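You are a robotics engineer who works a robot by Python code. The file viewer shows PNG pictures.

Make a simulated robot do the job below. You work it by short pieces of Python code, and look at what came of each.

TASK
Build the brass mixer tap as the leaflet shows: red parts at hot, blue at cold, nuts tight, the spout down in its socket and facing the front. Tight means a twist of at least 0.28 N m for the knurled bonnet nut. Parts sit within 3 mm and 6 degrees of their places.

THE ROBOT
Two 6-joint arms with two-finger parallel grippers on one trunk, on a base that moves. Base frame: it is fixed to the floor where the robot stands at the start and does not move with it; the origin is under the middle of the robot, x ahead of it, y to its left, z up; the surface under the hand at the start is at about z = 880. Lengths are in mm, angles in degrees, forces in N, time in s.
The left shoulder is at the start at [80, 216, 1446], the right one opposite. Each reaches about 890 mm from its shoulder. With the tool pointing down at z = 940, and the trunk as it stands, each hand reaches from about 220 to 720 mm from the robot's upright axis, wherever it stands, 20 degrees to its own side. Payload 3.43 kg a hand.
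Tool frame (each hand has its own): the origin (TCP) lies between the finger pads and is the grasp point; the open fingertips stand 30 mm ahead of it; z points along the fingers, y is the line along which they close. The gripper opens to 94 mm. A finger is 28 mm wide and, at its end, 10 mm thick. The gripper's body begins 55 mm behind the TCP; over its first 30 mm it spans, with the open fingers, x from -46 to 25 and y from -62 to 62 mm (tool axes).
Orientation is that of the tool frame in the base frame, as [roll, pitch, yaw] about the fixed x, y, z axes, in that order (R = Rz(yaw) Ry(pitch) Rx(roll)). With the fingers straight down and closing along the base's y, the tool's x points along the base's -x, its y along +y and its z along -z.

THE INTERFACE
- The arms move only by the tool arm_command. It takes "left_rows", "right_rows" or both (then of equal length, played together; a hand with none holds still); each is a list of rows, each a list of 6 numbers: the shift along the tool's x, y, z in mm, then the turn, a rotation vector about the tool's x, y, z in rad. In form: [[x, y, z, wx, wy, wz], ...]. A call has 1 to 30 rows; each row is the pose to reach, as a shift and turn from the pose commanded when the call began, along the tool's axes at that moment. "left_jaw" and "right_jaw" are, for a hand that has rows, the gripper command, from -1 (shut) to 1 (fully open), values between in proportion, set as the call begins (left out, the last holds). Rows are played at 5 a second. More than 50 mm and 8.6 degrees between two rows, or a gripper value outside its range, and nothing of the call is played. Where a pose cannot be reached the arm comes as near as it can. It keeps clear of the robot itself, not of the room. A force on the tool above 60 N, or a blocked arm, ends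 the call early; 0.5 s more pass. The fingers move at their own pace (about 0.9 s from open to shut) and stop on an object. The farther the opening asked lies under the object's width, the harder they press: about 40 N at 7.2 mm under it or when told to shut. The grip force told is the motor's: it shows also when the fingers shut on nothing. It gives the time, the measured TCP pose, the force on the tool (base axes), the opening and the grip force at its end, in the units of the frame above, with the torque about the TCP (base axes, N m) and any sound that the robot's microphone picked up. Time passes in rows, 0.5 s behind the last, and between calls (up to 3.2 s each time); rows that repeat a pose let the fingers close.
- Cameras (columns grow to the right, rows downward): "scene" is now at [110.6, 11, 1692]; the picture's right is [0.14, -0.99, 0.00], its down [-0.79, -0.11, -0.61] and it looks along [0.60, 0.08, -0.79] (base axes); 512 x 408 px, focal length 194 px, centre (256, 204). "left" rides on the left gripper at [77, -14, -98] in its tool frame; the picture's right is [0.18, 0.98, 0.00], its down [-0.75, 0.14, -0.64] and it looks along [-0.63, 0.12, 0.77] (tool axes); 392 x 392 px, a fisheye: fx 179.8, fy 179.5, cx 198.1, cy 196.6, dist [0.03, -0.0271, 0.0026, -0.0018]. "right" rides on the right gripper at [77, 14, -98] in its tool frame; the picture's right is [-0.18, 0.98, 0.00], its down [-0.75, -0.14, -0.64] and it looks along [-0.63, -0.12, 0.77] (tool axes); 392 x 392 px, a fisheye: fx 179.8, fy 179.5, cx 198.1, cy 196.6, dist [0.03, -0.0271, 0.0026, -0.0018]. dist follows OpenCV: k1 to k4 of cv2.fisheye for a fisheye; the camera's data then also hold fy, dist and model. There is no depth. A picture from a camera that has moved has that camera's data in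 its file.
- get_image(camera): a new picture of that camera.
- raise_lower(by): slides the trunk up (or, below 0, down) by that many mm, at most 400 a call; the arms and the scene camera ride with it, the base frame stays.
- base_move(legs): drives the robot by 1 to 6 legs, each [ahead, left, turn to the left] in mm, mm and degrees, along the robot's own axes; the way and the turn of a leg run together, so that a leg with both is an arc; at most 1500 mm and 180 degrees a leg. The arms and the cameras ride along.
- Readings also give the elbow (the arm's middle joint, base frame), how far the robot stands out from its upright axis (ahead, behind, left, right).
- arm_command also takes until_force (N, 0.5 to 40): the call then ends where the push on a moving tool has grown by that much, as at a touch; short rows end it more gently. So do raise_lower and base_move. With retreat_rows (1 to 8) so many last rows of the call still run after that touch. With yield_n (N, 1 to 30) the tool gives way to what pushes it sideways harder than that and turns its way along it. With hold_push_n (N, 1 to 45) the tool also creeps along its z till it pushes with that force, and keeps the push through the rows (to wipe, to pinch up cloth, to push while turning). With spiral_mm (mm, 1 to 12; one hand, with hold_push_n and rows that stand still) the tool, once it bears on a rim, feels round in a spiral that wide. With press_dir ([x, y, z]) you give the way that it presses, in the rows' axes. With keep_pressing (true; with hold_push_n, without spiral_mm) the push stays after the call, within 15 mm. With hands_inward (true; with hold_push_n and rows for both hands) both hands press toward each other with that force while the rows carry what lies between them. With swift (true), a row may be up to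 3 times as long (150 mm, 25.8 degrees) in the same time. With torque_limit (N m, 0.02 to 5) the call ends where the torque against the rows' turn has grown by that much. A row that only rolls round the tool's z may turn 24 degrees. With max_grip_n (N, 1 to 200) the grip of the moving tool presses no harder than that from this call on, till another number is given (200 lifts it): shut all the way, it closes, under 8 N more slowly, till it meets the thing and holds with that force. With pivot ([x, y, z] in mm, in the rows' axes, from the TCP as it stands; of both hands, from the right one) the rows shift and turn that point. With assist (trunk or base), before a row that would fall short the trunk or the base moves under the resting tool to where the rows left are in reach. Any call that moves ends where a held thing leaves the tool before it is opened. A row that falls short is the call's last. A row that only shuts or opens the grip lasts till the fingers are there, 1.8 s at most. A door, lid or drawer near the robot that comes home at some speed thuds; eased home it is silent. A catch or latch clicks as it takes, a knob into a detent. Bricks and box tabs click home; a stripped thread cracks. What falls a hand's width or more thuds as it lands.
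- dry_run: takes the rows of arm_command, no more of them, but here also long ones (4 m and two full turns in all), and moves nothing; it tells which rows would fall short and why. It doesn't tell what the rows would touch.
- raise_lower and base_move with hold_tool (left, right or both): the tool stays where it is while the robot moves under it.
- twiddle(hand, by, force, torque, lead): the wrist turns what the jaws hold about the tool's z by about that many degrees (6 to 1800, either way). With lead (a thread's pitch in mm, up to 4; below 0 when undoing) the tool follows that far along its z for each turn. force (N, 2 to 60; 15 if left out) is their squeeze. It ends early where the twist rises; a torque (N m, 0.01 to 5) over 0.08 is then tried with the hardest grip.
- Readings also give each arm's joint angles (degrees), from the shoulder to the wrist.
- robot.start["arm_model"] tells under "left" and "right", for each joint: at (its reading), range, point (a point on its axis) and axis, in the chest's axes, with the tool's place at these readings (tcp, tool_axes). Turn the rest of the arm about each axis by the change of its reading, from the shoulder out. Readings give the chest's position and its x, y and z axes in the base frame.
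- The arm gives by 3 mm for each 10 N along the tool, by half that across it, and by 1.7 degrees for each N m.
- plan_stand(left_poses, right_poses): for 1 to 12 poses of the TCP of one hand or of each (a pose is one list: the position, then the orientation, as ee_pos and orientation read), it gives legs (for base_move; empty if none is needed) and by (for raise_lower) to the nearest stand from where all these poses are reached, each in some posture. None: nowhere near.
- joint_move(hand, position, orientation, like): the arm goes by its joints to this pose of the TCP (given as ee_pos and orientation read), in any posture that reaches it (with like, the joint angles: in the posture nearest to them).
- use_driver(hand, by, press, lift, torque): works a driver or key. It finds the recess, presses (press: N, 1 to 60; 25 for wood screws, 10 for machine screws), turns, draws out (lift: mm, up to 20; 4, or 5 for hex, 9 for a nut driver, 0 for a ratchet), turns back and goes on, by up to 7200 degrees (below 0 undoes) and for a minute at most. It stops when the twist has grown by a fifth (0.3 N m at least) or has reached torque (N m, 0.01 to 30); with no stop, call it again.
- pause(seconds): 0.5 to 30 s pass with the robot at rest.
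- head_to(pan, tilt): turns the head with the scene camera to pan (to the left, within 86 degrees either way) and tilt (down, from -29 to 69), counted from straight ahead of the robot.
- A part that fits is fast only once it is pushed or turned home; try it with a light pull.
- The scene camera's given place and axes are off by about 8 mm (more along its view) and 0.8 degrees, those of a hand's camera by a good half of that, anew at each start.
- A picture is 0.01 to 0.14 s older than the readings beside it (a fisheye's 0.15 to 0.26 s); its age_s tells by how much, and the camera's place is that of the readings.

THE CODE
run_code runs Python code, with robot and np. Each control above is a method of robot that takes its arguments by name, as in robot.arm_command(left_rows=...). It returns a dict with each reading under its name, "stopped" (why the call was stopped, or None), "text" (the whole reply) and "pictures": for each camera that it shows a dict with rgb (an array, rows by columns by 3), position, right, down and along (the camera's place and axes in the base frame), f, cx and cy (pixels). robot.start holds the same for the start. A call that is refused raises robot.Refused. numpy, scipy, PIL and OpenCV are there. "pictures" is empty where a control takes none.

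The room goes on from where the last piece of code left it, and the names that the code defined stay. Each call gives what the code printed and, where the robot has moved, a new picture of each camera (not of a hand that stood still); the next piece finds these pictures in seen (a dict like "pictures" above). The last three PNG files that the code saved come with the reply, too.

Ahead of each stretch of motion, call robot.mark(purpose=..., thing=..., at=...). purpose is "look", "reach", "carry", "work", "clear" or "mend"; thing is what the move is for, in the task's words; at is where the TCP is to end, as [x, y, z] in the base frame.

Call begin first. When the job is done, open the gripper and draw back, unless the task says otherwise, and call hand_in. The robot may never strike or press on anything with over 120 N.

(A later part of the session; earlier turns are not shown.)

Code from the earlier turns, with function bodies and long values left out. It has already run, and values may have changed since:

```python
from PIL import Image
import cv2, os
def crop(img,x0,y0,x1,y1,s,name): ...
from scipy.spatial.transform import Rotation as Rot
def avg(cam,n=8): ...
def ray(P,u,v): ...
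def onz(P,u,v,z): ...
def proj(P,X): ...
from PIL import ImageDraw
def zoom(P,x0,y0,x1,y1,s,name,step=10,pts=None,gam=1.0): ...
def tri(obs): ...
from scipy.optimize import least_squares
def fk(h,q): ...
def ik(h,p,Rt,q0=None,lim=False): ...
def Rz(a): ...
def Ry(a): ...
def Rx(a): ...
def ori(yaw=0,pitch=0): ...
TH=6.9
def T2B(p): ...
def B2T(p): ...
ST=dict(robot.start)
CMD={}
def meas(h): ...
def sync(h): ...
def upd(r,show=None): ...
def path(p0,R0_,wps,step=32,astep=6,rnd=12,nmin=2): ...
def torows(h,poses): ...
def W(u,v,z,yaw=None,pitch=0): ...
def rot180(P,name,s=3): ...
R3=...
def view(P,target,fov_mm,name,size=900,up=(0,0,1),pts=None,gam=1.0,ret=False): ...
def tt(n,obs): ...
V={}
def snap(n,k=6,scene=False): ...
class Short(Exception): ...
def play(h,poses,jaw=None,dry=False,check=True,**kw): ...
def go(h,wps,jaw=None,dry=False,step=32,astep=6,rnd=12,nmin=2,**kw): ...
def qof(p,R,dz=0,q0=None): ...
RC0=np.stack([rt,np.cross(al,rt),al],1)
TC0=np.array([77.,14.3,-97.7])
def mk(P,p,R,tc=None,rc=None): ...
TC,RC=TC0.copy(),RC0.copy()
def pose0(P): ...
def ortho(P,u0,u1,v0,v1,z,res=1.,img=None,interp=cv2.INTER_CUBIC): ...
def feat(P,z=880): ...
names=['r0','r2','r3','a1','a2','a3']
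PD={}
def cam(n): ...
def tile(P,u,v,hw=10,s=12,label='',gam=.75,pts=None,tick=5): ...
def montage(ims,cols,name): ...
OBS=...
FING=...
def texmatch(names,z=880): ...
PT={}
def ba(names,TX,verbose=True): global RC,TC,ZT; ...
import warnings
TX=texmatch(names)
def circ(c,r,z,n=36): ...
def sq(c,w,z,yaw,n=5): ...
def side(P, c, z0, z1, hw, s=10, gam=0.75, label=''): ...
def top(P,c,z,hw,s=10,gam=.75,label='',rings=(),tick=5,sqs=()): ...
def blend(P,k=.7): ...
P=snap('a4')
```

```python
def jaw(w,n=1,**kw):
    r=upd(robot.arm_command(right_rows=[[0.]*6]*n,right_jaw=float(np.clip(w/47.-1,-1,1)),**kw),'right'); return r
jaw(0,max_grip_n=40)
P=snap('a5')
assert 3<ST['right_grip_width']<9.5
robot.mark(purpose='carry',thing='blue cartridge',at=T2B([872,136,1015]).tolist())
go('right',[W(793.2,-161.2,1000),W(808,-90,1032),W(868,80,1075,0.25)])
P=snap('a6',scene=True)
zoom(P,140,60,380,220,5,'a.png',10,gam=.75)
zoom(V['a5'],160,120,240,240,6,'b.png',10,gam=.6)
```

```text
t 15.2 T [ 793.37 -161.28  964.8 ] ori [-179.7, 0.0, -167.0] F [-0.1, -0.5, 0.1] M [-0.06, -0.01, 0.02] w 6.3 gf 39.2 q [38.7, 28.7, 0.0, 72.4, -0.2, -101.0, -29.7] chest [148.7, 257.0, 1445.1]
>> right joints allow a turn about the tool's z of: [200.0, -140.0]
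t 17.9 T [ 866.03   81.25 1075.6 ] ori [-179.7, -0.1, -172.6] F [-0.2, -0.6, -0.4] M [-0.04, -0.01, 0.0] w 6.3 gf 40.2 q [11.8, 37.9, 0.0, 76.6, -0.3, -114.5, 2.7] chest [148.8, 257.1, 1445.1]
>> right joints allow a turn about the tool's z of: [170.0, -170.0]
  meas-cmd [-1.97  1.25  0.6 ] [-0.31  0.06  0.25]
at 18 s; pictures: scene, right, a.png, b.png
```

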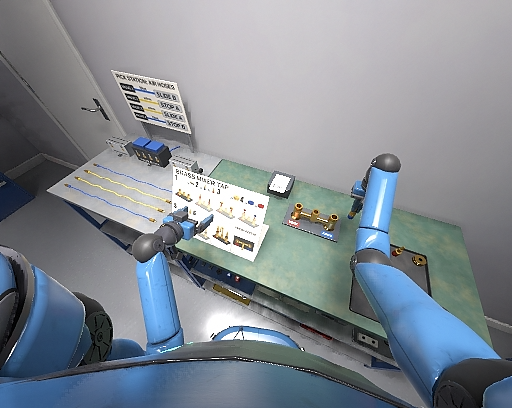

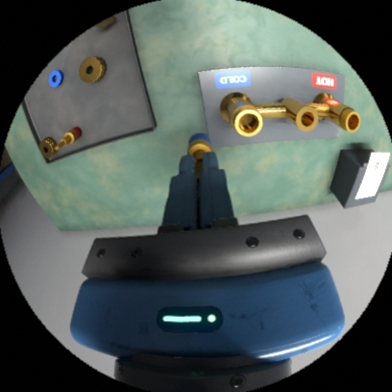

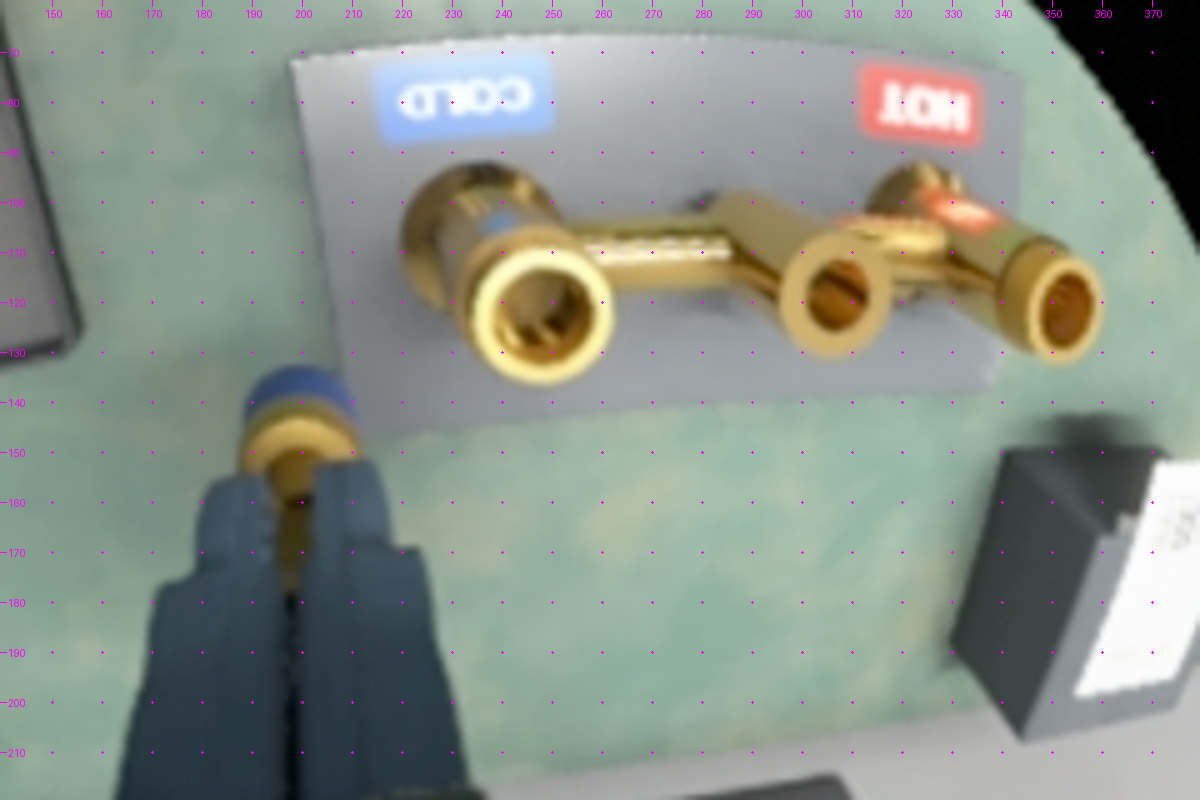

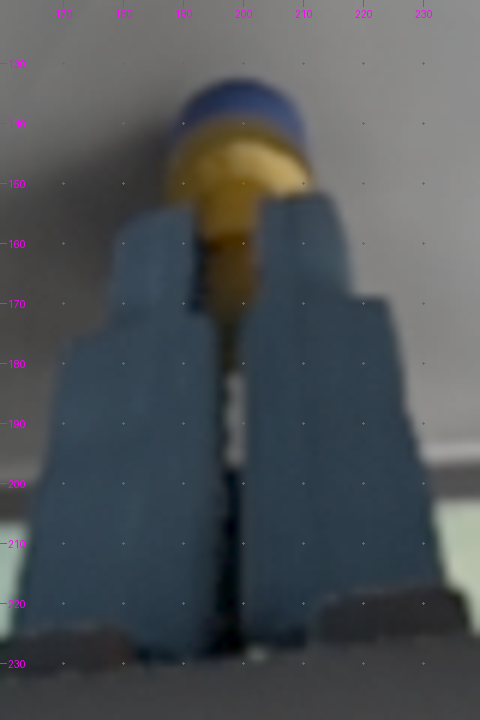

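```python
for n in ['a1','a2','a3','a4','a5','a6']:
    P=V[n]; p,R,_=fk('right',P['q']); C=P['cax']; pf=C.T@p+np.array(P['chest']); p0,R0_=pose0(P)
    print(n,'fk',B2T(pf),'meas-fk',B2T(P['meas'][0]-pf),'cam-fk',B2T(2*p0-P['meas'][0]-pf),'cmd-fk',B2T(P['cmd'][0]-pf),np.degrees(Rot.from_matrix(R0_@(C.T@R).T).as_rotvec()))
def tiles(LM,name,hw=11,s=12,cols=5):
    ims=[]
    for k,(X,vs) in LM.items():
        for n in vs:
            P=cam(n); u,v=proj(P,T2B(X if X is not None else PT[k]))[0]; ims.append(tile(P,u,v,hw,s,k+' '+n))
    montage(ims,cols,name)
tiles(dict(cold=([872,136,963],['a3','a6']),mid=([872,218,958],['a6']),hot=([872,300,963],['a2','a6'])),'a.png',18,12,3)
tiles(dict(nut1=(None,['a4','a6']),blue=(None,['a4','a6']),rstem=(None,['a4','a6']),bstem=(None,['a4']),pc=(None,['a4','a6']),ph=(None,['a6']),tc=(None,['a4','a6']),nut2=([843,-241,902],['a2','a4','a6'])),'b.png')
```

```text
a1 fk [ 712.52  232.29 1005.27] meas-fk [ 0.88  0.18 -1.07] cam-fk [1.75 0.72 0.72] cmd-fk [ 0.88  0.18 -1.07] [ 0.05 -0.03 -0.08]
a2 fk [764.83  91.94 979.77] meas-fk [0.97 0.83 0.33] cam-fk [0.62 1.98 1.42] cmd-fk [0.97 0.83 0.33] [ 0.01  0.06 -0.01]
a3 fk [ 778.17 -152.55 1014.93] meas-fk [1.51 0.48 0.07] cam-fk [1.11 1.24 0.78] cmd-fk [1.83 0.55 0.07] [ 0.05 -0.1  -0.06]
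a4 fk [ 791.79 -161.54  963.44] meas-fk [ 0.82 -1.06  0.06] cam-fk [1.03 2.12 0.25] cmd-fk [1.41 0.34 0.06] [-0.01 -0.1   0.09]
a5 fk [ 792.51 -161.96  964.86] meas-fk [ 0.86  0.68 -0.06] cam-fk [-0.08  0.65 -0.01] cmd-fk [ 0.69  0.76 -1.36] [-0.04  0.05  0.04]
a6 fk [ 866.81   80.13 1074.99] meas-fk [-0.78  1.12  0.61] cam-fk [-0.62  1.    1.44] cmd-fk [ 1.19 -0.13  0.01] [-0.07  0.1   0.05]
at 18 s; pictures: a.png, b.png
```

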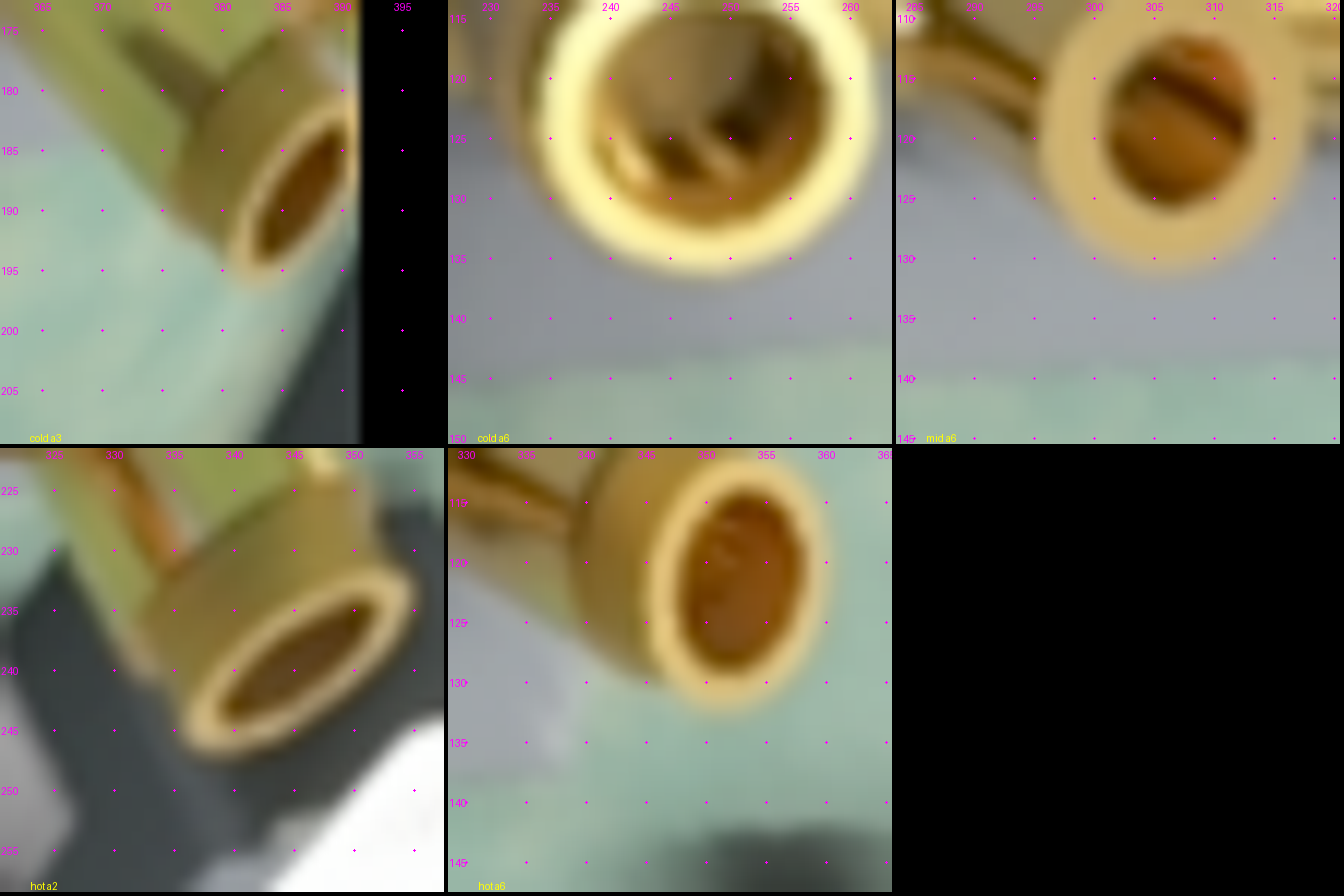

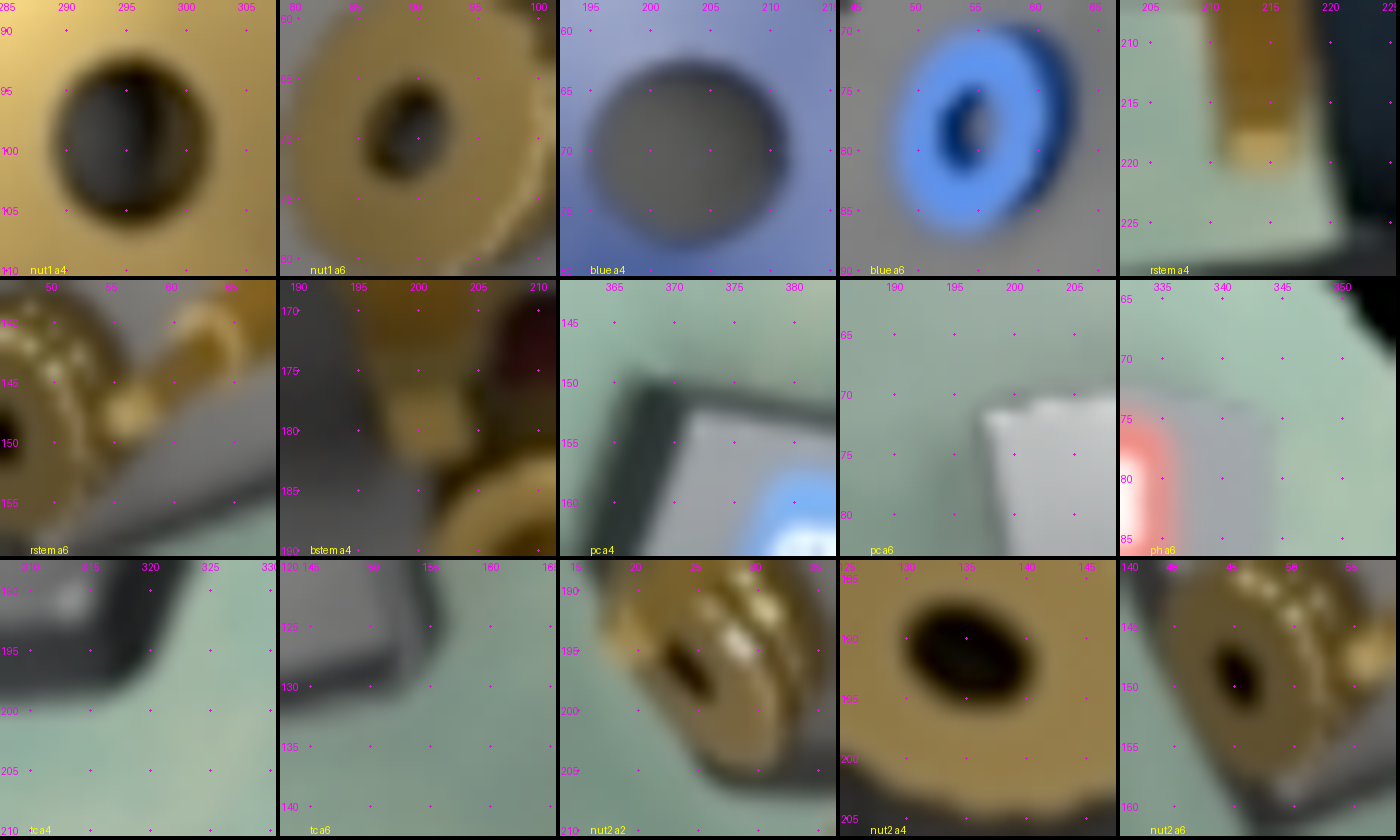

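```python
FKO=T2B([.7,.8,.4])
def fkw(q,chest,C):
    p,R,_=fk('right',q); C=np.array(C); return C.T@p+np.array(chest)+FKO, Rot.from_matrix(C.T@R).as_matrix()
def pose0(P):
    M=np.stack([P['right'],P['down'],P['along']],1); Rc=Rot.from_matrix(M@RC0.T).as_matrix(); pc=P['position']-Rc@TC0
    p,R=P['meas']
    if 'cax' in P:
        pf,Rf=fkw(P['q'],P['chest'],P['cax']); return (p+pc+1.5*pf)/3.5, Rot.from_matrix([R,Rc,Rf]).mean().as_matrix()
    return (p+pc)/2, Rot.from_matrix([R,Rc]).mean().as_matrix()
OBS['nut1'].update(a4=(295.4,99.4),a6=(89.3,69.4)); OBS['blue'].update(a4=(203.1,70.3),a6=(54.2,78.5))
OBS['rstem'].update(a4=(214.5,219.3),a6=(56.3,147.7)); OBS['bstem'].update(a4=(201,180.4))
OBS['pc'].update(a4=(371.5,152.2),a6=(197.5,71.3)); OBS['ph'].update(a6=(344.3,74.3)); OBS['tc'].update(a4=(318.4,199.0),a6=(153.0,131.0))
OBS['nut2']=dict(a2=(24.1,196.9),a4=(135.2,191.5),a6=(45.5,149.4))
OBS['cold']=dict(a3=(386.4,188.6),a6=(248.2,122.6)); OBS['hot']=dict(a2=(345.2,239.2),a6=(352.8,121.5))
names=['r0','r2','r3','a1','a2','a3','a4','a6']
TX=texmatch(names,ZT); print(len(TX)); ba(names,TX)
PT['mid']=(PT['cold']+PT['hot'])/2-[0,0,5]
montage([top(cam(n),PT[k],PT[k][2],22,10,label=k+n,rings=(12.5,17.5) if k!='mid' else (9.5,17)) for k,n in (('cold','a3'),('cold','a6'),('mid','a6'),('hot','a2'),('hot','a6'))],3,'b.png')
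```

```text
128
cal [ -1.01  -2.12  -0.2    0.2   -0.42  -0.48 877.92  13.24   0.64] sd [0.69 0.24 1.07 0.06 0.09 0.07 1.17 0.24 0.3 ]
{'fing': (11, 0.36), 'r0_tex': (26, 0.15), 'r2': (1, 0.02), 'r2_tex': (17, 0.18), 'r3': (5, 0.18), 'r3_tex': (78, 0.1), 'a1': (4, 0.09), 'a1_tex': (82, 0.09), 'a2': (8, 0.26), 'a2_tex': (50, 0.12), 'a3': (7, 0.23), 'a3_tex': (35, 0.1), 'a4': (7, 0.22), 'a4_tex': (27, 0.12), 'a6': (9, 0.29), 'a6_tex': (41, 0.13)}
r0 [ 0.23 -0.19 -0.02  0.   -0.01 -0.04]
r2 [ 0.41 -0.19  0.05 -0.02 -0.02  0.02]
r3 [ 0.8   0.29 -0.27  0.01  0.01  0.05]
a1 [-0.7   0.29  0.38 -0.03  0.01 -0.01]
a2 [-0.47 -0.23  0.56  0.01  0.03  0.02]
a3 [ 0.21  0.16 -0.27  0.01 -0.02  0.04]
a4 [-0.54 -0.25  0.31  0.02  0.   -0.04]
a6 [ 0.4  -0.1  -0.83 -0.03 -0.02 -0.02]
nut1 [739.66 -69.27 901.63] [0.75 0.37 1.21]
blue [ 716.57 -153.19  891.43] [0.76 0.42 1.3 ]
rstem [ 836.44 -150.96  951.33] [0.88 0.42 1.23]
bstem [ 793.2  -160.69  950.93] [0.87 0.42 1.31]
pc [794.12  88.95 889.77] [0.82 0.37 1.23]
ph [792.44 346.9  891.02] [1.04 0.83 1.54]
tc [872.36   3.89 896.01] [0.9  0.5  1.25]
nut2 [ 838.58 -241.31  901.65] [1.04 0.82 1.48]
cold [858.25 138.29 972.38] [0.93 0.56 1.41]
hot [857.59 298.72 972.71] [1.11 1.2  1.45]
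at 18 s; pictures: b.png
```

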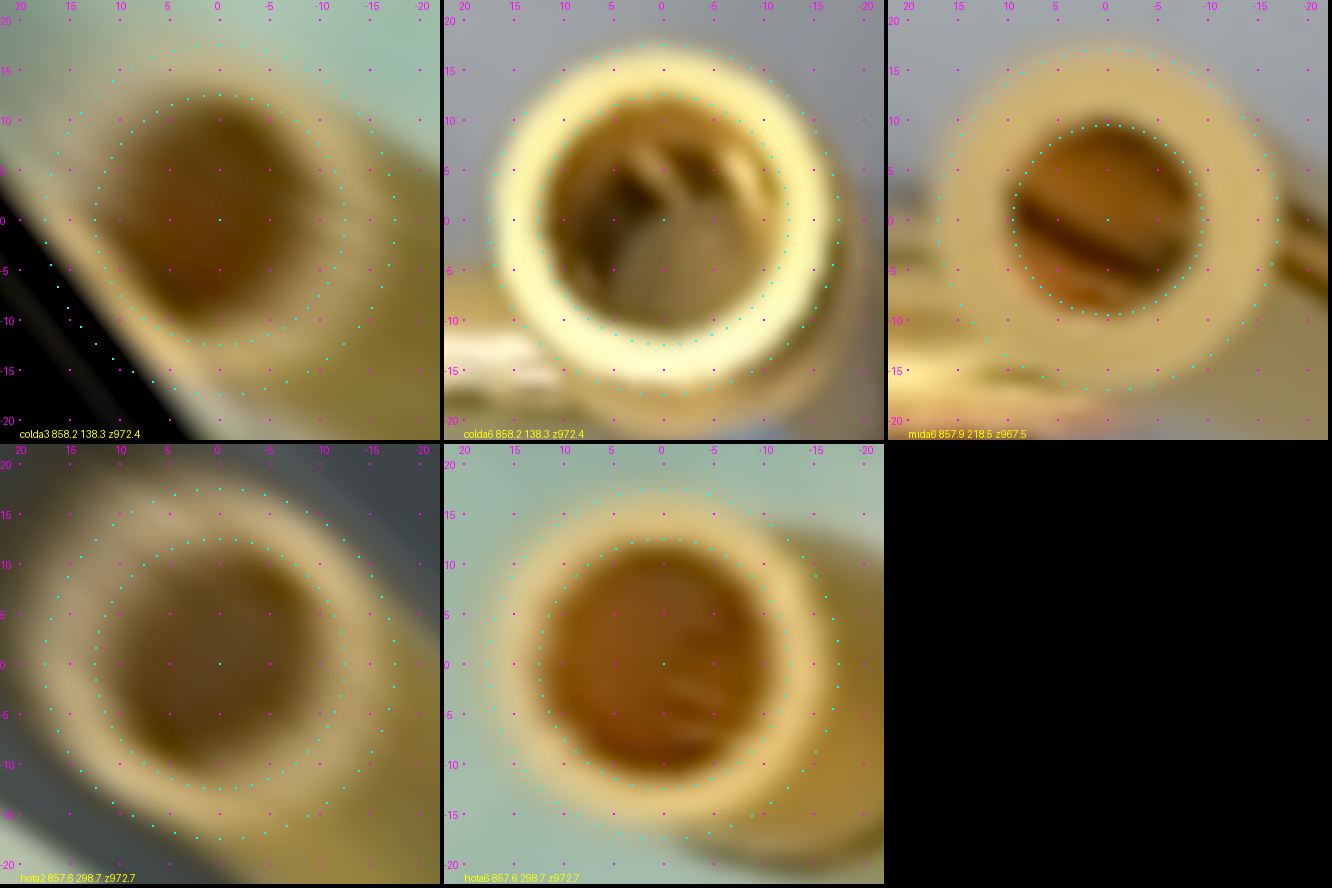

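```python
def setcmd(n):
    p,R=pose0(V[n]); d=PD.get(n,np.zeros(6)); CMD['right']=(p+d[:3],Rot.from_rotvec(np.radians(d[3:])).as_matrix()@R); print('tcp',B2T(CMD['right'][0]))
def tcp(n):
    p,R=pose0(V[n]); d=PD.get(n,np.zeros(6)); return p+d[:3],Rot.from_rotvec(np.radians(d[3:])).as_matrix()@R
setcmd('a6')
go('right',[W(858,138.4,1061,0.25)],step=20)
P=snap('a7'); p,R=tcp('a7'); print(B2T(p),B2T(p+R@[0,0,82.5]))
b=B2T(p+R@[0,0,82.5]); b2=B2T(p+R@[0,0,51])
montage([top(cam('a7'),PT['cold'],972.5,22,10,rings=(12,17)),top(cam('a7'),b,b[2],22,10,rings=(11.3,)),top(cam('a7'),b2,b2[2],22,10,rings=(11.3,)),top(cam('a7'),PT['mid'],967.5,22,10,rings=(9.5,17)),top(cam('a7'),PT['hot'],972.5,22,10,rings=(12,17))],3,'b.png')
```

```text
tcp [ 867.1    80.93 1074.91]
t 19.2 T [ 857.77  137.85 1060.6 ] ori [179.7, 0.2, -172.7] F [-0.6, -0.8, -1.2] M [-0.02, -0.01, -0.01] w 6.3 gf 40.4 q [6.0, 36.5, 0.0, 76.4, 0.2, -112.7, 8.7] chest [148.8, 257.0, 1445.1]
>> right joints allow a turn about the tool's z of: [160.0, -180.0]
  meas-cmd [-0.23 -0.55 -0.4 ] [ 0.32 -0.16  0.15]
[ 858.36  138.51 1060.77] [858.65 138.9  978.27]
at 19 s; pictures: scene, right, b.png
```

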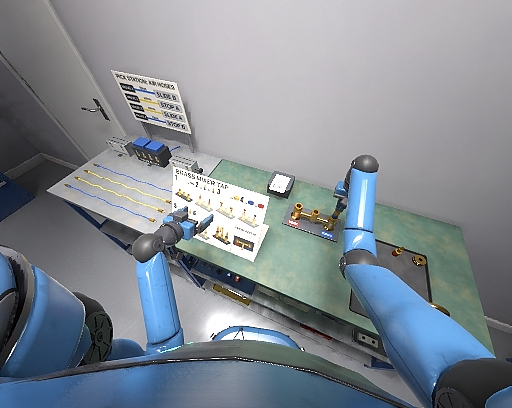

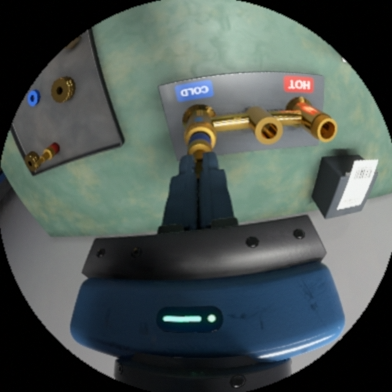

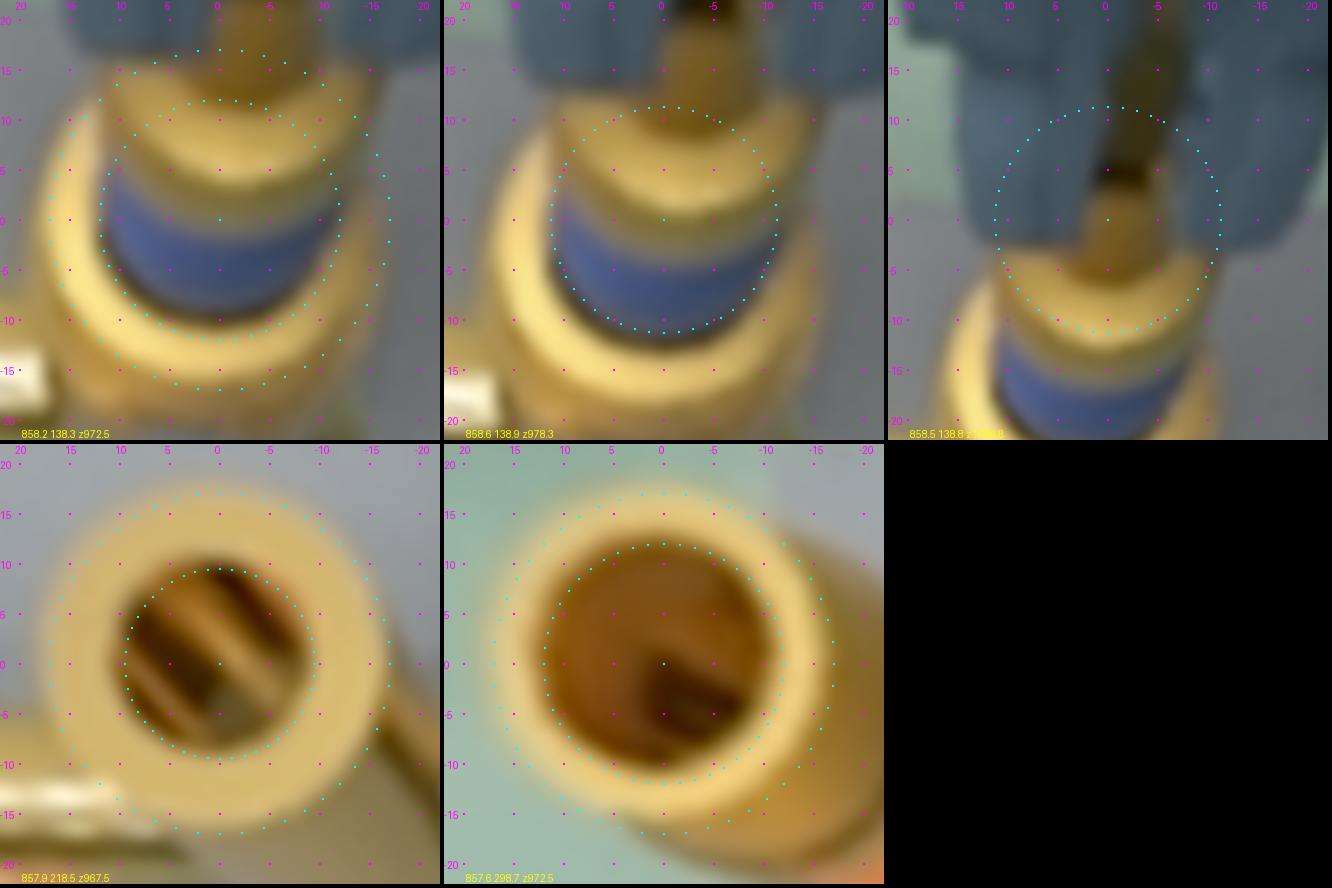

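```python
def rel(du,dv,dz,dyaw=0):
    p,R=CMD['right']; return (p+T2B([du,dv,dz]),Rz(dyaw)@R)
r=go('right',[rel(.4,0,-4),rel(.4,0,-43)],step=5,rnd=0,until_force=8)
P=snap('a8')
zoom(P,150,100,260,210,7,'a.png',10,gam=.7)
```

```text
STOPPED: stopped in row 10 (right hand): the force on the tool changed by as much as was asked; the commanded pose now lies on the row's line, as far along as the tool got
t 21.8 T [ 859.39  137.05 1024.5 ] ori [179.8, 0.1, -172.7] F [0.0, 1.1, 1.4] M [0.0, -0.04, 0.01] w 6.3 gf 39.6 q [6.0, 35.2, 0.0, 72.2, 0.2, -107.3, 8.7] chest [148.9, 257.1, 1445.0]
>> right joints allow a turn about the tool's z of: [160.0, -180.0]
>> stopped in row 10 (right hand): the force on the tool changed by as much as was asked; the commanded pose now lies on the row's line, as far along as the tool got
  meas-cmd [ 0.99 -1.35  6.5 ] [ 0.21 -0.07  0.15]
at 22 s; pictures: scene, right, a.png
```

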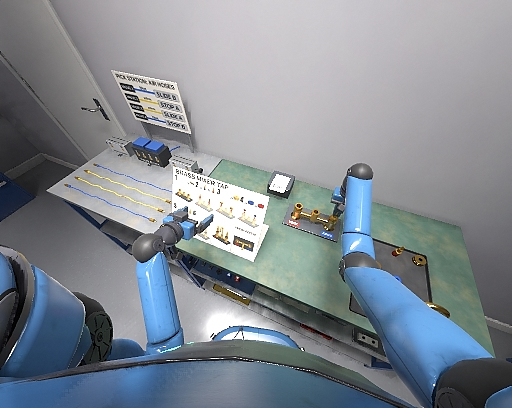

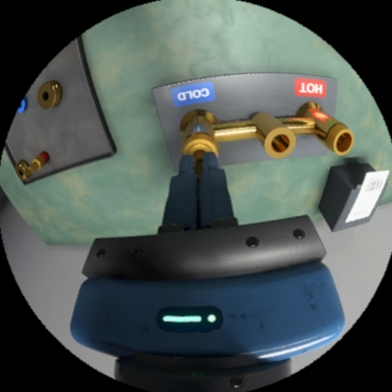

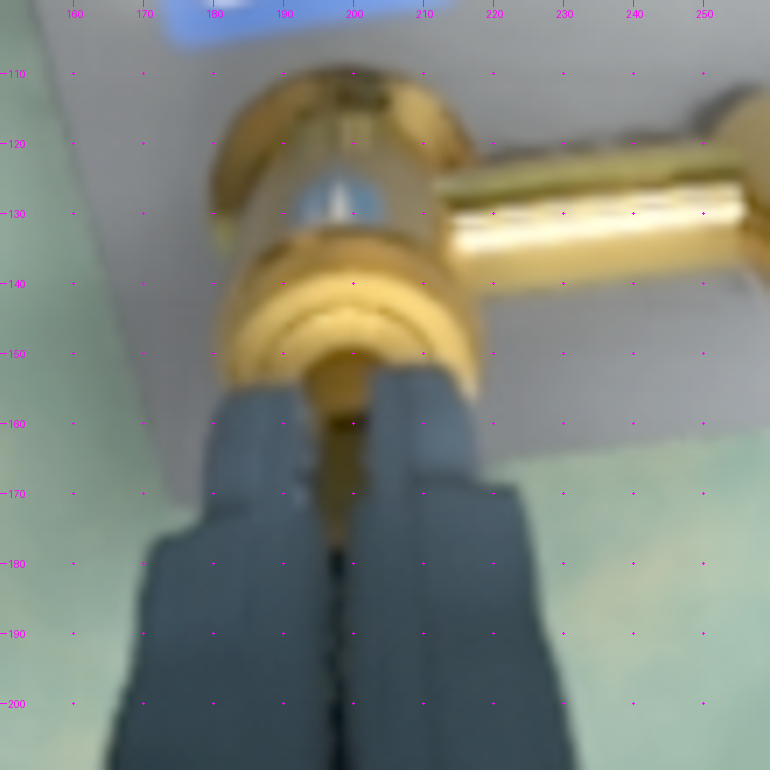

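```python
def here():
    pf,Rf=fkw(ST['right_joint angles'],ST['chest position'],ST['chest axes']); p,R=meas('right'); return (p+1.5*pf)/2.5,Rot.from_matrix([R,Rf]).mean().as_matrix()
def sync(h): CMD[h]=here() if h=='right' else meas(h)
setcmd('a8')
robot.mark(purpose='work',thing='blue cartridge',at=CMD['right'][0].tolist())
def press(dzs,**kw):
    p,R=CMD['right']; poses=[(p+[0,0,d],R) for d in dzs]
    r=upd(robot.arm_command(right_rows=torows('right',poses),**kw),'right'); print('  here',B2T(here()[0]))
    if r['stopped']: sync('right')
    else: CMD['right']=poses[-1]
    return r
r=press([-2,-4,-5.5,-5.5,-5.5])
P=snap('a9'); print(B2T(tcp('a9')[0]))
montage([tile(V[n],199,155,32,9,n) for n in ('a8','a9')],2,'a.png')
```

```text
tcp [ 858.95  138.09 1025.5 ]
t 22.9 T [ 858.25  137.59 1026.  ] ori [179.8, 0.3, -172.7] F [0.3, -0.2, 10.9] M [-0.02, 0.03, 0.01] w 6.3 gf 40.0 q [6.0, 35.3, 0.0, 72.0, 0.2, -107.0, 8.7] chest [145.7, 257.8, 1446.1]
>> right joints allow a turn about the tool's z of: [160.0, -180.0]
  here [ 857.92  138.66 1026.75]
[ 857.9   138.67 1026.59]
at 23 s; pictures: scene, a.png
```

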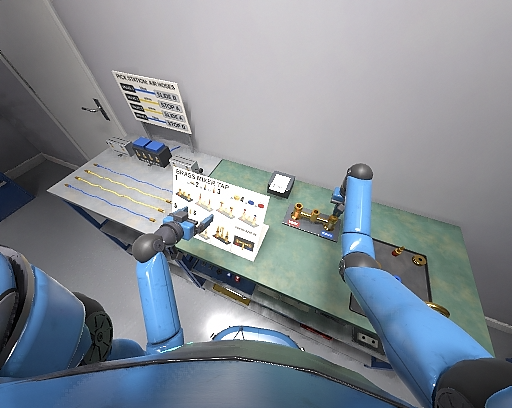

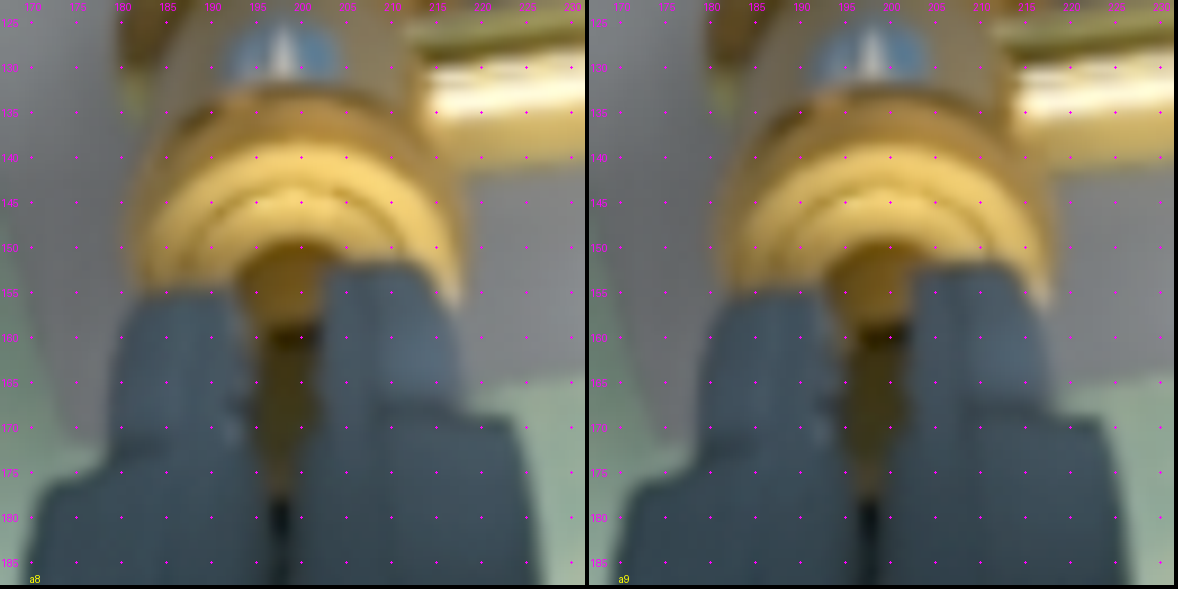

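```python
r=press([3,6,7.5,7.5,7.5])
P=snap('a10'); print(B2T(tcp('a10')[0]))
montage([tile(V[n],199,155,32,9,n) for n in ('a8','a10')],2,'a.png')
```

```text
t 24.0 T [ 859.2   137.98 1025.3 ] ori [179.7, 0.1, -172.7] F [0.1, -0.2, -0.3] M [0.01, -0.03, -0.01] w 6.3 gf 40.1 q [6.0, 35.2, 0.0, 72.5, 0.2, -107.5, 8.7] chest [148.6, 257.9, 1445.2]
>> right joints allow a turn about the tool's z of: [160.0, -180.0]
  here [ 858.93  138.57 1026.44]
[ 858.92  138.64 1026.42]
at 24 s; pictures: scene, a.png
```

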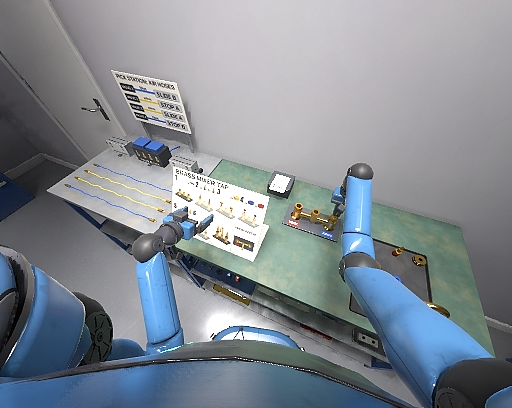

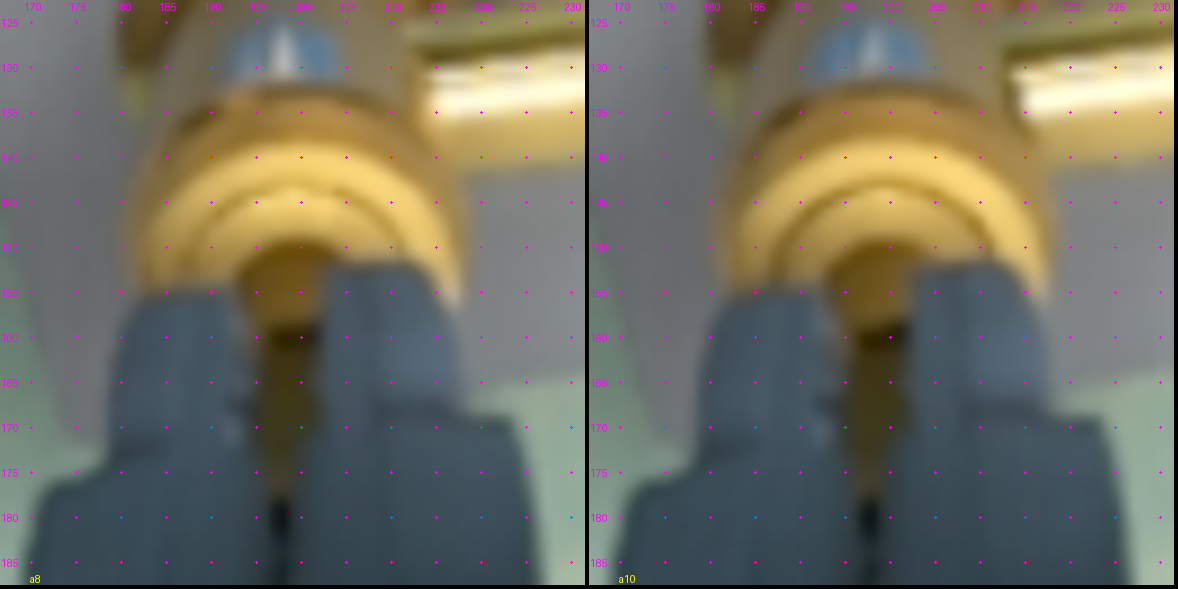

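```python
def release(w,wps,dz=0,step=32,rnd=8,**kw):
    p,R=CMD['right']; p1=p+[0,0,dz]
    return play('right',[(p1,R)]*3+path(p1,R,wps,step,6,rnd),jaw=w,**kw)
setcmd('a10')
robot.mark(purpose='clear',thing='blue cartridge',at=T2B([859,138.5,1056]).tolist())
release(26,[W(859,138.5,1056)],dz=-1.2,step=20)
robot.mark(purpose='reach',thing='red cartridge',at=T2B([836.6,-151,963.5]).tolist())
go('right',[W(856,90,1056),W(836.6,-151,1005,-2),W(836.6,-151,963.5)],step=28,rnd=9)
P=snap('b1',scene=True); print(B2T(tcp('b1')[0]))
montage([top(cam('b1'),PT['rstem'],z,16,13) for z in (951,931.5,913)],3,'b.png')
```

```text
tcp [ 858.92  138.64 1026.42]
t 25.6 T [ 857.37  136.99 1056.  ] ori [179.7, 0.1, -172.7] F [0.0, 0.1, -0.6] M [0.03, -0.01, 0.03] w 26.5 gf 0.0 q [6.0, 36.4, 0.0, 75.9, 0.2, -112.1, 8.6] chest [148.5, 258.0, 1445.3]
>> right joints allow a turn about the tool's z of: [160.0, -180.0]
  meas-cmd [-1.63 -1.51 -0.  ] [0.05 0.02 0.  ]
t 28.7 T [ 834.76 -152.19  964.7 ] ori [-179.8, 0.0, -175.4] F [0.3, 0.0, -0.5] M [0.03, 0.02, 0.04] w 26.5 gf 0.0 q [36.0, 35.4, 0.0, 61.0, -0.2, -96.3, -18.7] chest [148.5, 257.6, 1445.3]
>> right joints allow a turn about the tool's z of: [190.0, -150.0]
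  meas-cmd [-1.84 -1.19  1.2 ] [-0.2  -0.02 -0.3 ]
[ 834.61 -150.75  965.23]
at 29 s; pictures: scene, right, b.png
```

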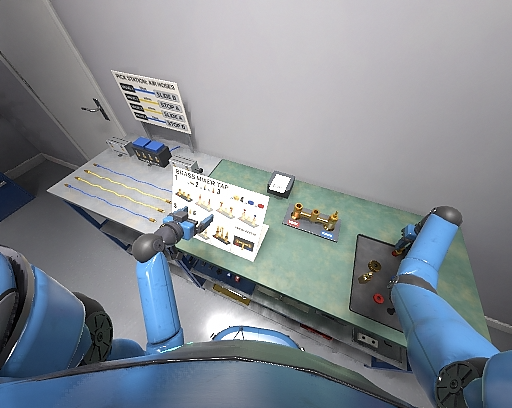

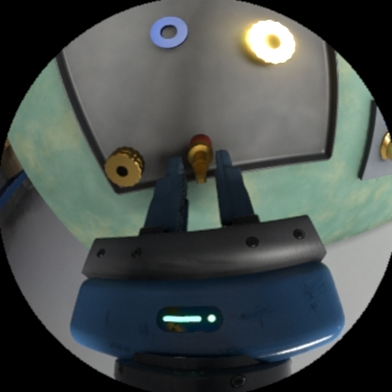

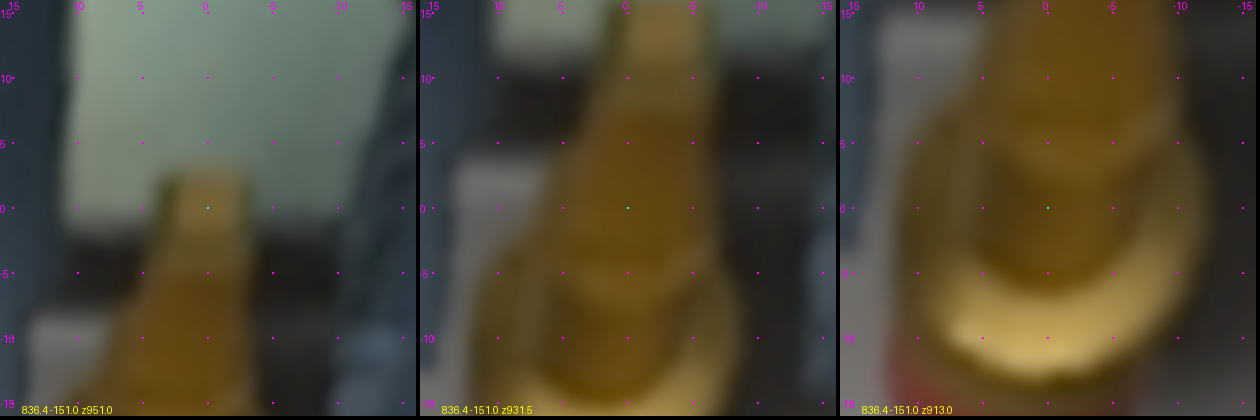

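```python
jaw(0)
assert 3<ST['right_grip_width']<9.5
P=snap('b2'); setcmd('b2')
p,R=tcp('b1'); p2,R2_=tcp('b2'); OFF=R.T@(T2B([836.5,-151,881.5])-(p+p2)/2); OFF[1]=0; print('foot in tool',OFF)
robot.mark(purpose='carry',thing='red cartridge',at=T2B([856.5,298.7,1027]).tolist())
def at(X,off,yaw,pitch=0):
    R=ori(yaw+TH,pitch); return (T2B(X)-R@np.array(off),R)
c=B2T(CMD['right'][0])
go('right',[W(c[0],c[1],1003),W(860,-50,1045),W(896,110,1078),W(892,190,1078,0.25),at([858.2,298.6,981],OFF,.25)])
P=snap('b3'); p,R=tcp('b3'); b=B2T(p+R@OFF); print(B2T(p),b)
montage([top(cam('b3'),PT['hot'],973.5,22,10,rings=(12,17)),top(cam('b3'),b,b[2],22,10,rings=(11.3,)),top(cam('b3'),PT['mid'],968.5,22,10,rings=(9.5,17)),top(cam('b3'),PT['cold'],973.5,22,10,rings=(12,17)),top(cam('b3'),PT['cold'],1012,22,10)],3,'b.png')
side(cam('b3'),[859,138.5],945,1020,25,10).save('a.png')
```

```text
t 29.5 T [ 835.07 -152.12  965.1 ] ori [-179.7, 0.0, -175.4] F [-0.6, -0.1, 0.1] M [0.02, 0.02, 0.03] w 6.6 gf 39.6 q [36.0, 35.5, 0.0, 60.9, -0.2, -96.3, -18.7] chest [148.4, 257.8, 1445.3]
>> right joints allow a turn about the tool's z of: [190.0, -150.0]
tcp [ 834.96 -150.72  965.68]
foot in tool [-1.67  0.   83.96]
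t 33.4 T [ 856.11  298.91 1066.6 ] ori [-179.9, 0.0, -172.8] F [0.9, -0.4, -1.3] M [0.0, 0.0, 0.01] w 6.6 gf 39.9 q [-9.4, 45.0, 0.0, 61.5, 0.0, -106.5, 24.0] chest [148.6, 258.0, 1445.3]
>> right joints allow a turn about the tool's z of: [140.0, -190.0]
  meas-cmd [-0.42  0.32  1.64] [-0.1  -0.01  0.05]
[ 856.08  298.53 1065.42] [857.76 298.51 981.46]
at 33 s; pictures: scene, right, b.png, a.png
```

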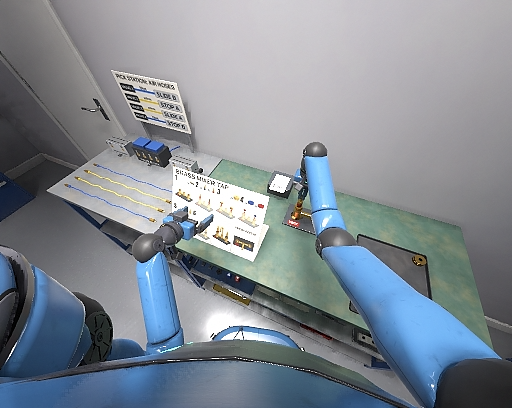

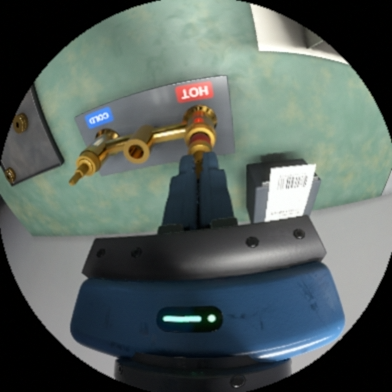

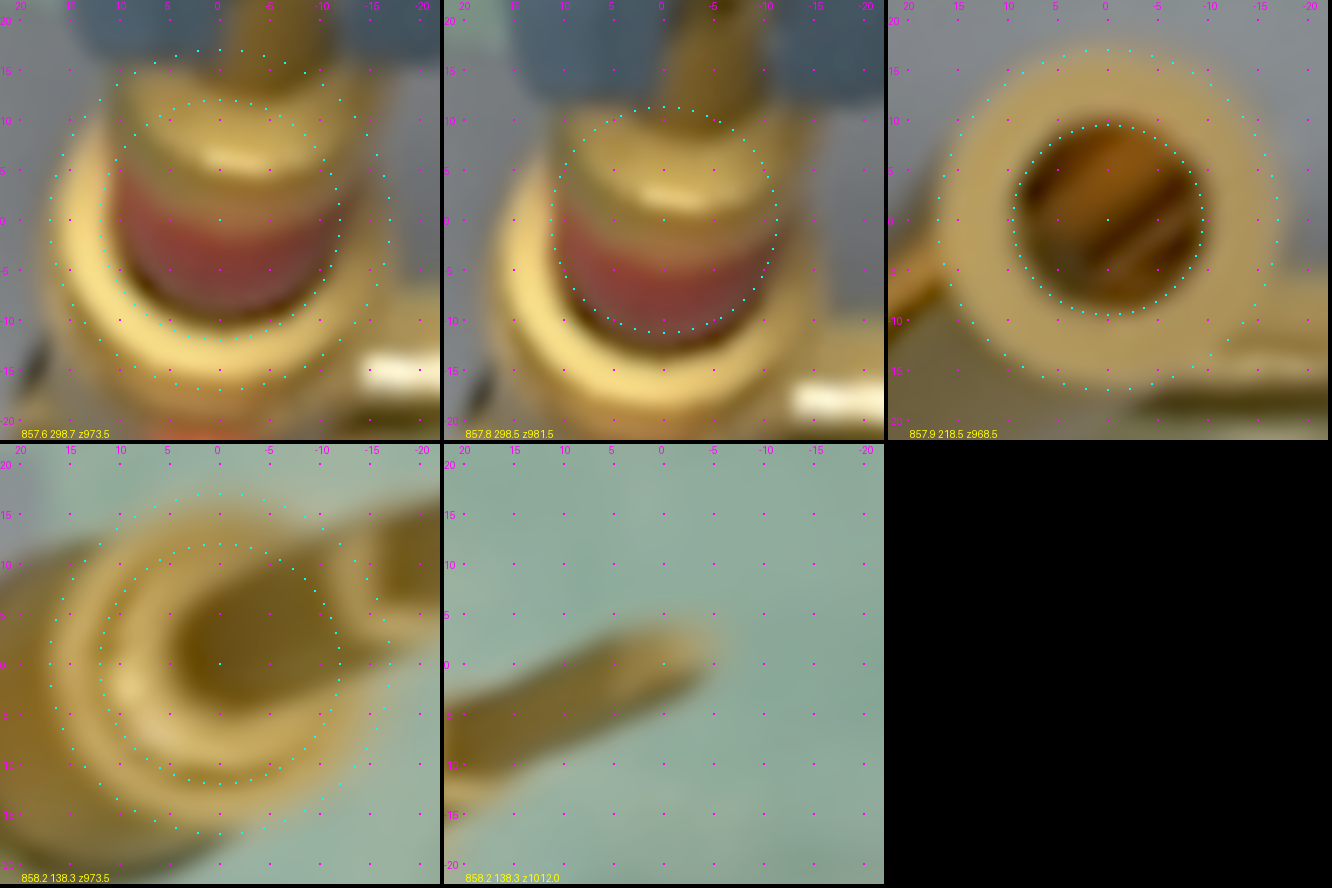

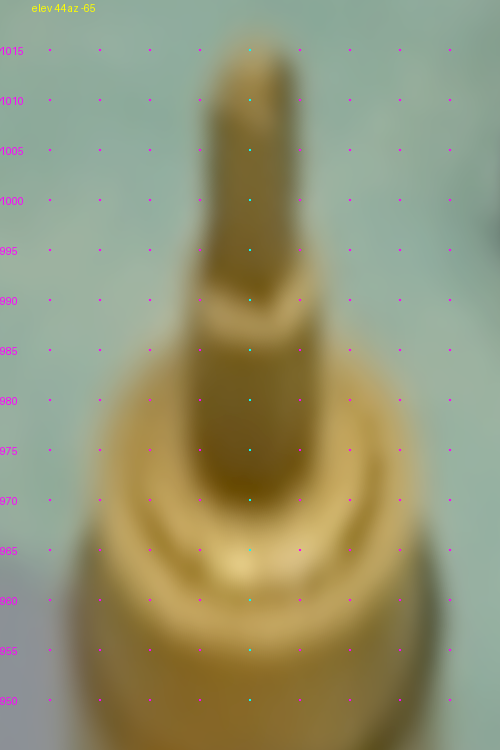

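```python
r=go('right',[rel(.9,.2,-4),rel(.9,.2,-44)],step=5,rnd=0,until_force=8)
P=snap('b4'); print(B2T(tcp('b4')[0]))
assert B2T(here()[0])[2]<1031
robot.mark(purpose='work',thing='red cartridge',at=CMD['right'][0].tolist())
r=press([-3,-6,-9,-9,-9])
P=snap('b5'); print(B2T(tcp('b5')[0]))
montage([tile(V[n],199,155,32,9,n) for n in ('b4','b5')],2,'a.png')
```

```text
STOPPED: stopped in row 10 (right hand): the force on the tool changed by as much as was asked; the commanded pose now lies on the row's line, as far along as the tool got
t 36.3 T [ 856.54  297.45 1026.6 ] ori [-179.9, 0.1, -172.8] F [0.8, 0.2, 0.5] M [0.01, -0.05, 0.02] w 6.6 gf 40.5 q [-9.4, 44.3, 0.0, 55.9, 0.0, -100.0, 24.0] chest [148.2, 257.9, 1445.2]
>> right joints allow a turn about the tool's z of: [140.0, -190.0]
>> stopped in row 10 (right hand): the force on the tool changed by as much as was asked; the commanded pose now lies on the row's line, as far along as the tool got
  meas-cmd [-0.9  -1.34  5.64] [-0.09 -0.11  0.05]
[ 856.92  298.82 1026.62]
t 37.4 T [ 856.35  297.58 1026.6 ] ori [180.0, 0.1, -172.7] F [-0.9, -1.4, 16.5] M [-0.14, 0.13, -0.03] w 6.6 gf 40.1 q [-9.4, 44.7, 0.0, 54.8, 0.0, -99.4, 24.0] chest [144.8, 256.3, 1445.4]
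>> right joints allow a turn about the tool's z of: [140.0, -190.0]
  here [ 856.19  298.38 1026.69]
[ 856.21  298.68 1026.43]
at 37 s; pictures: scene, right, a.png
```

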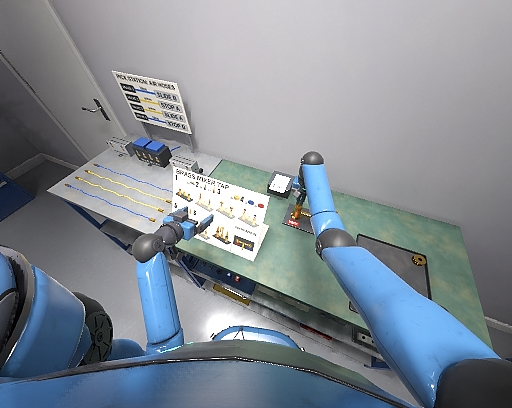

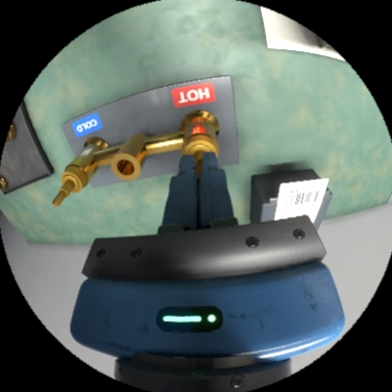

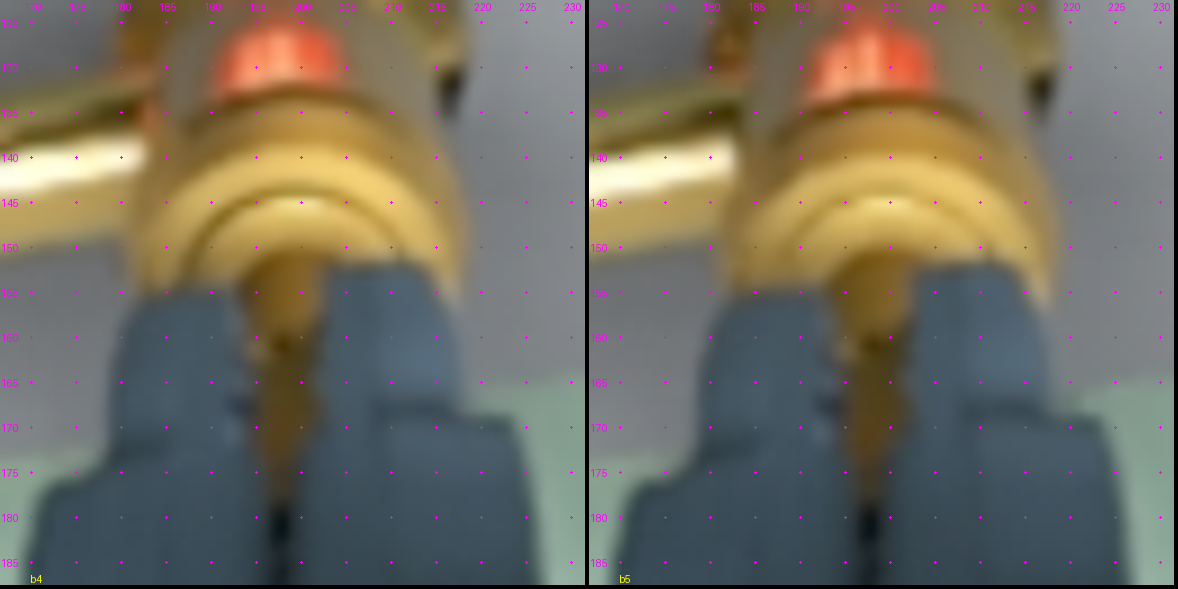

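```python
montage([top(cam(n),PT[k],901.6,32,7,label=k+n,rings=(7.5,24)) for k,n in (('nut1','a2'),('nut1','a3'),('nut1','a4'),('nut1','b1'),('nut2','a4'),('nut2','b1'))],3,'b.png')
montage([side(cam(n),PT[k],860,920,30,8,label=k+n) for k,n in (('nut1','r3'),('nut1','a2'),('blue','a2'))],3,'a.png')
montage([top(cam(n),PT['nut2'],896,60,6,label=n,tick=10) for n in ('a4','b1')],2,'c.png')
```

```text
at 37 s; pictures: b.png, a.png, c.png
```

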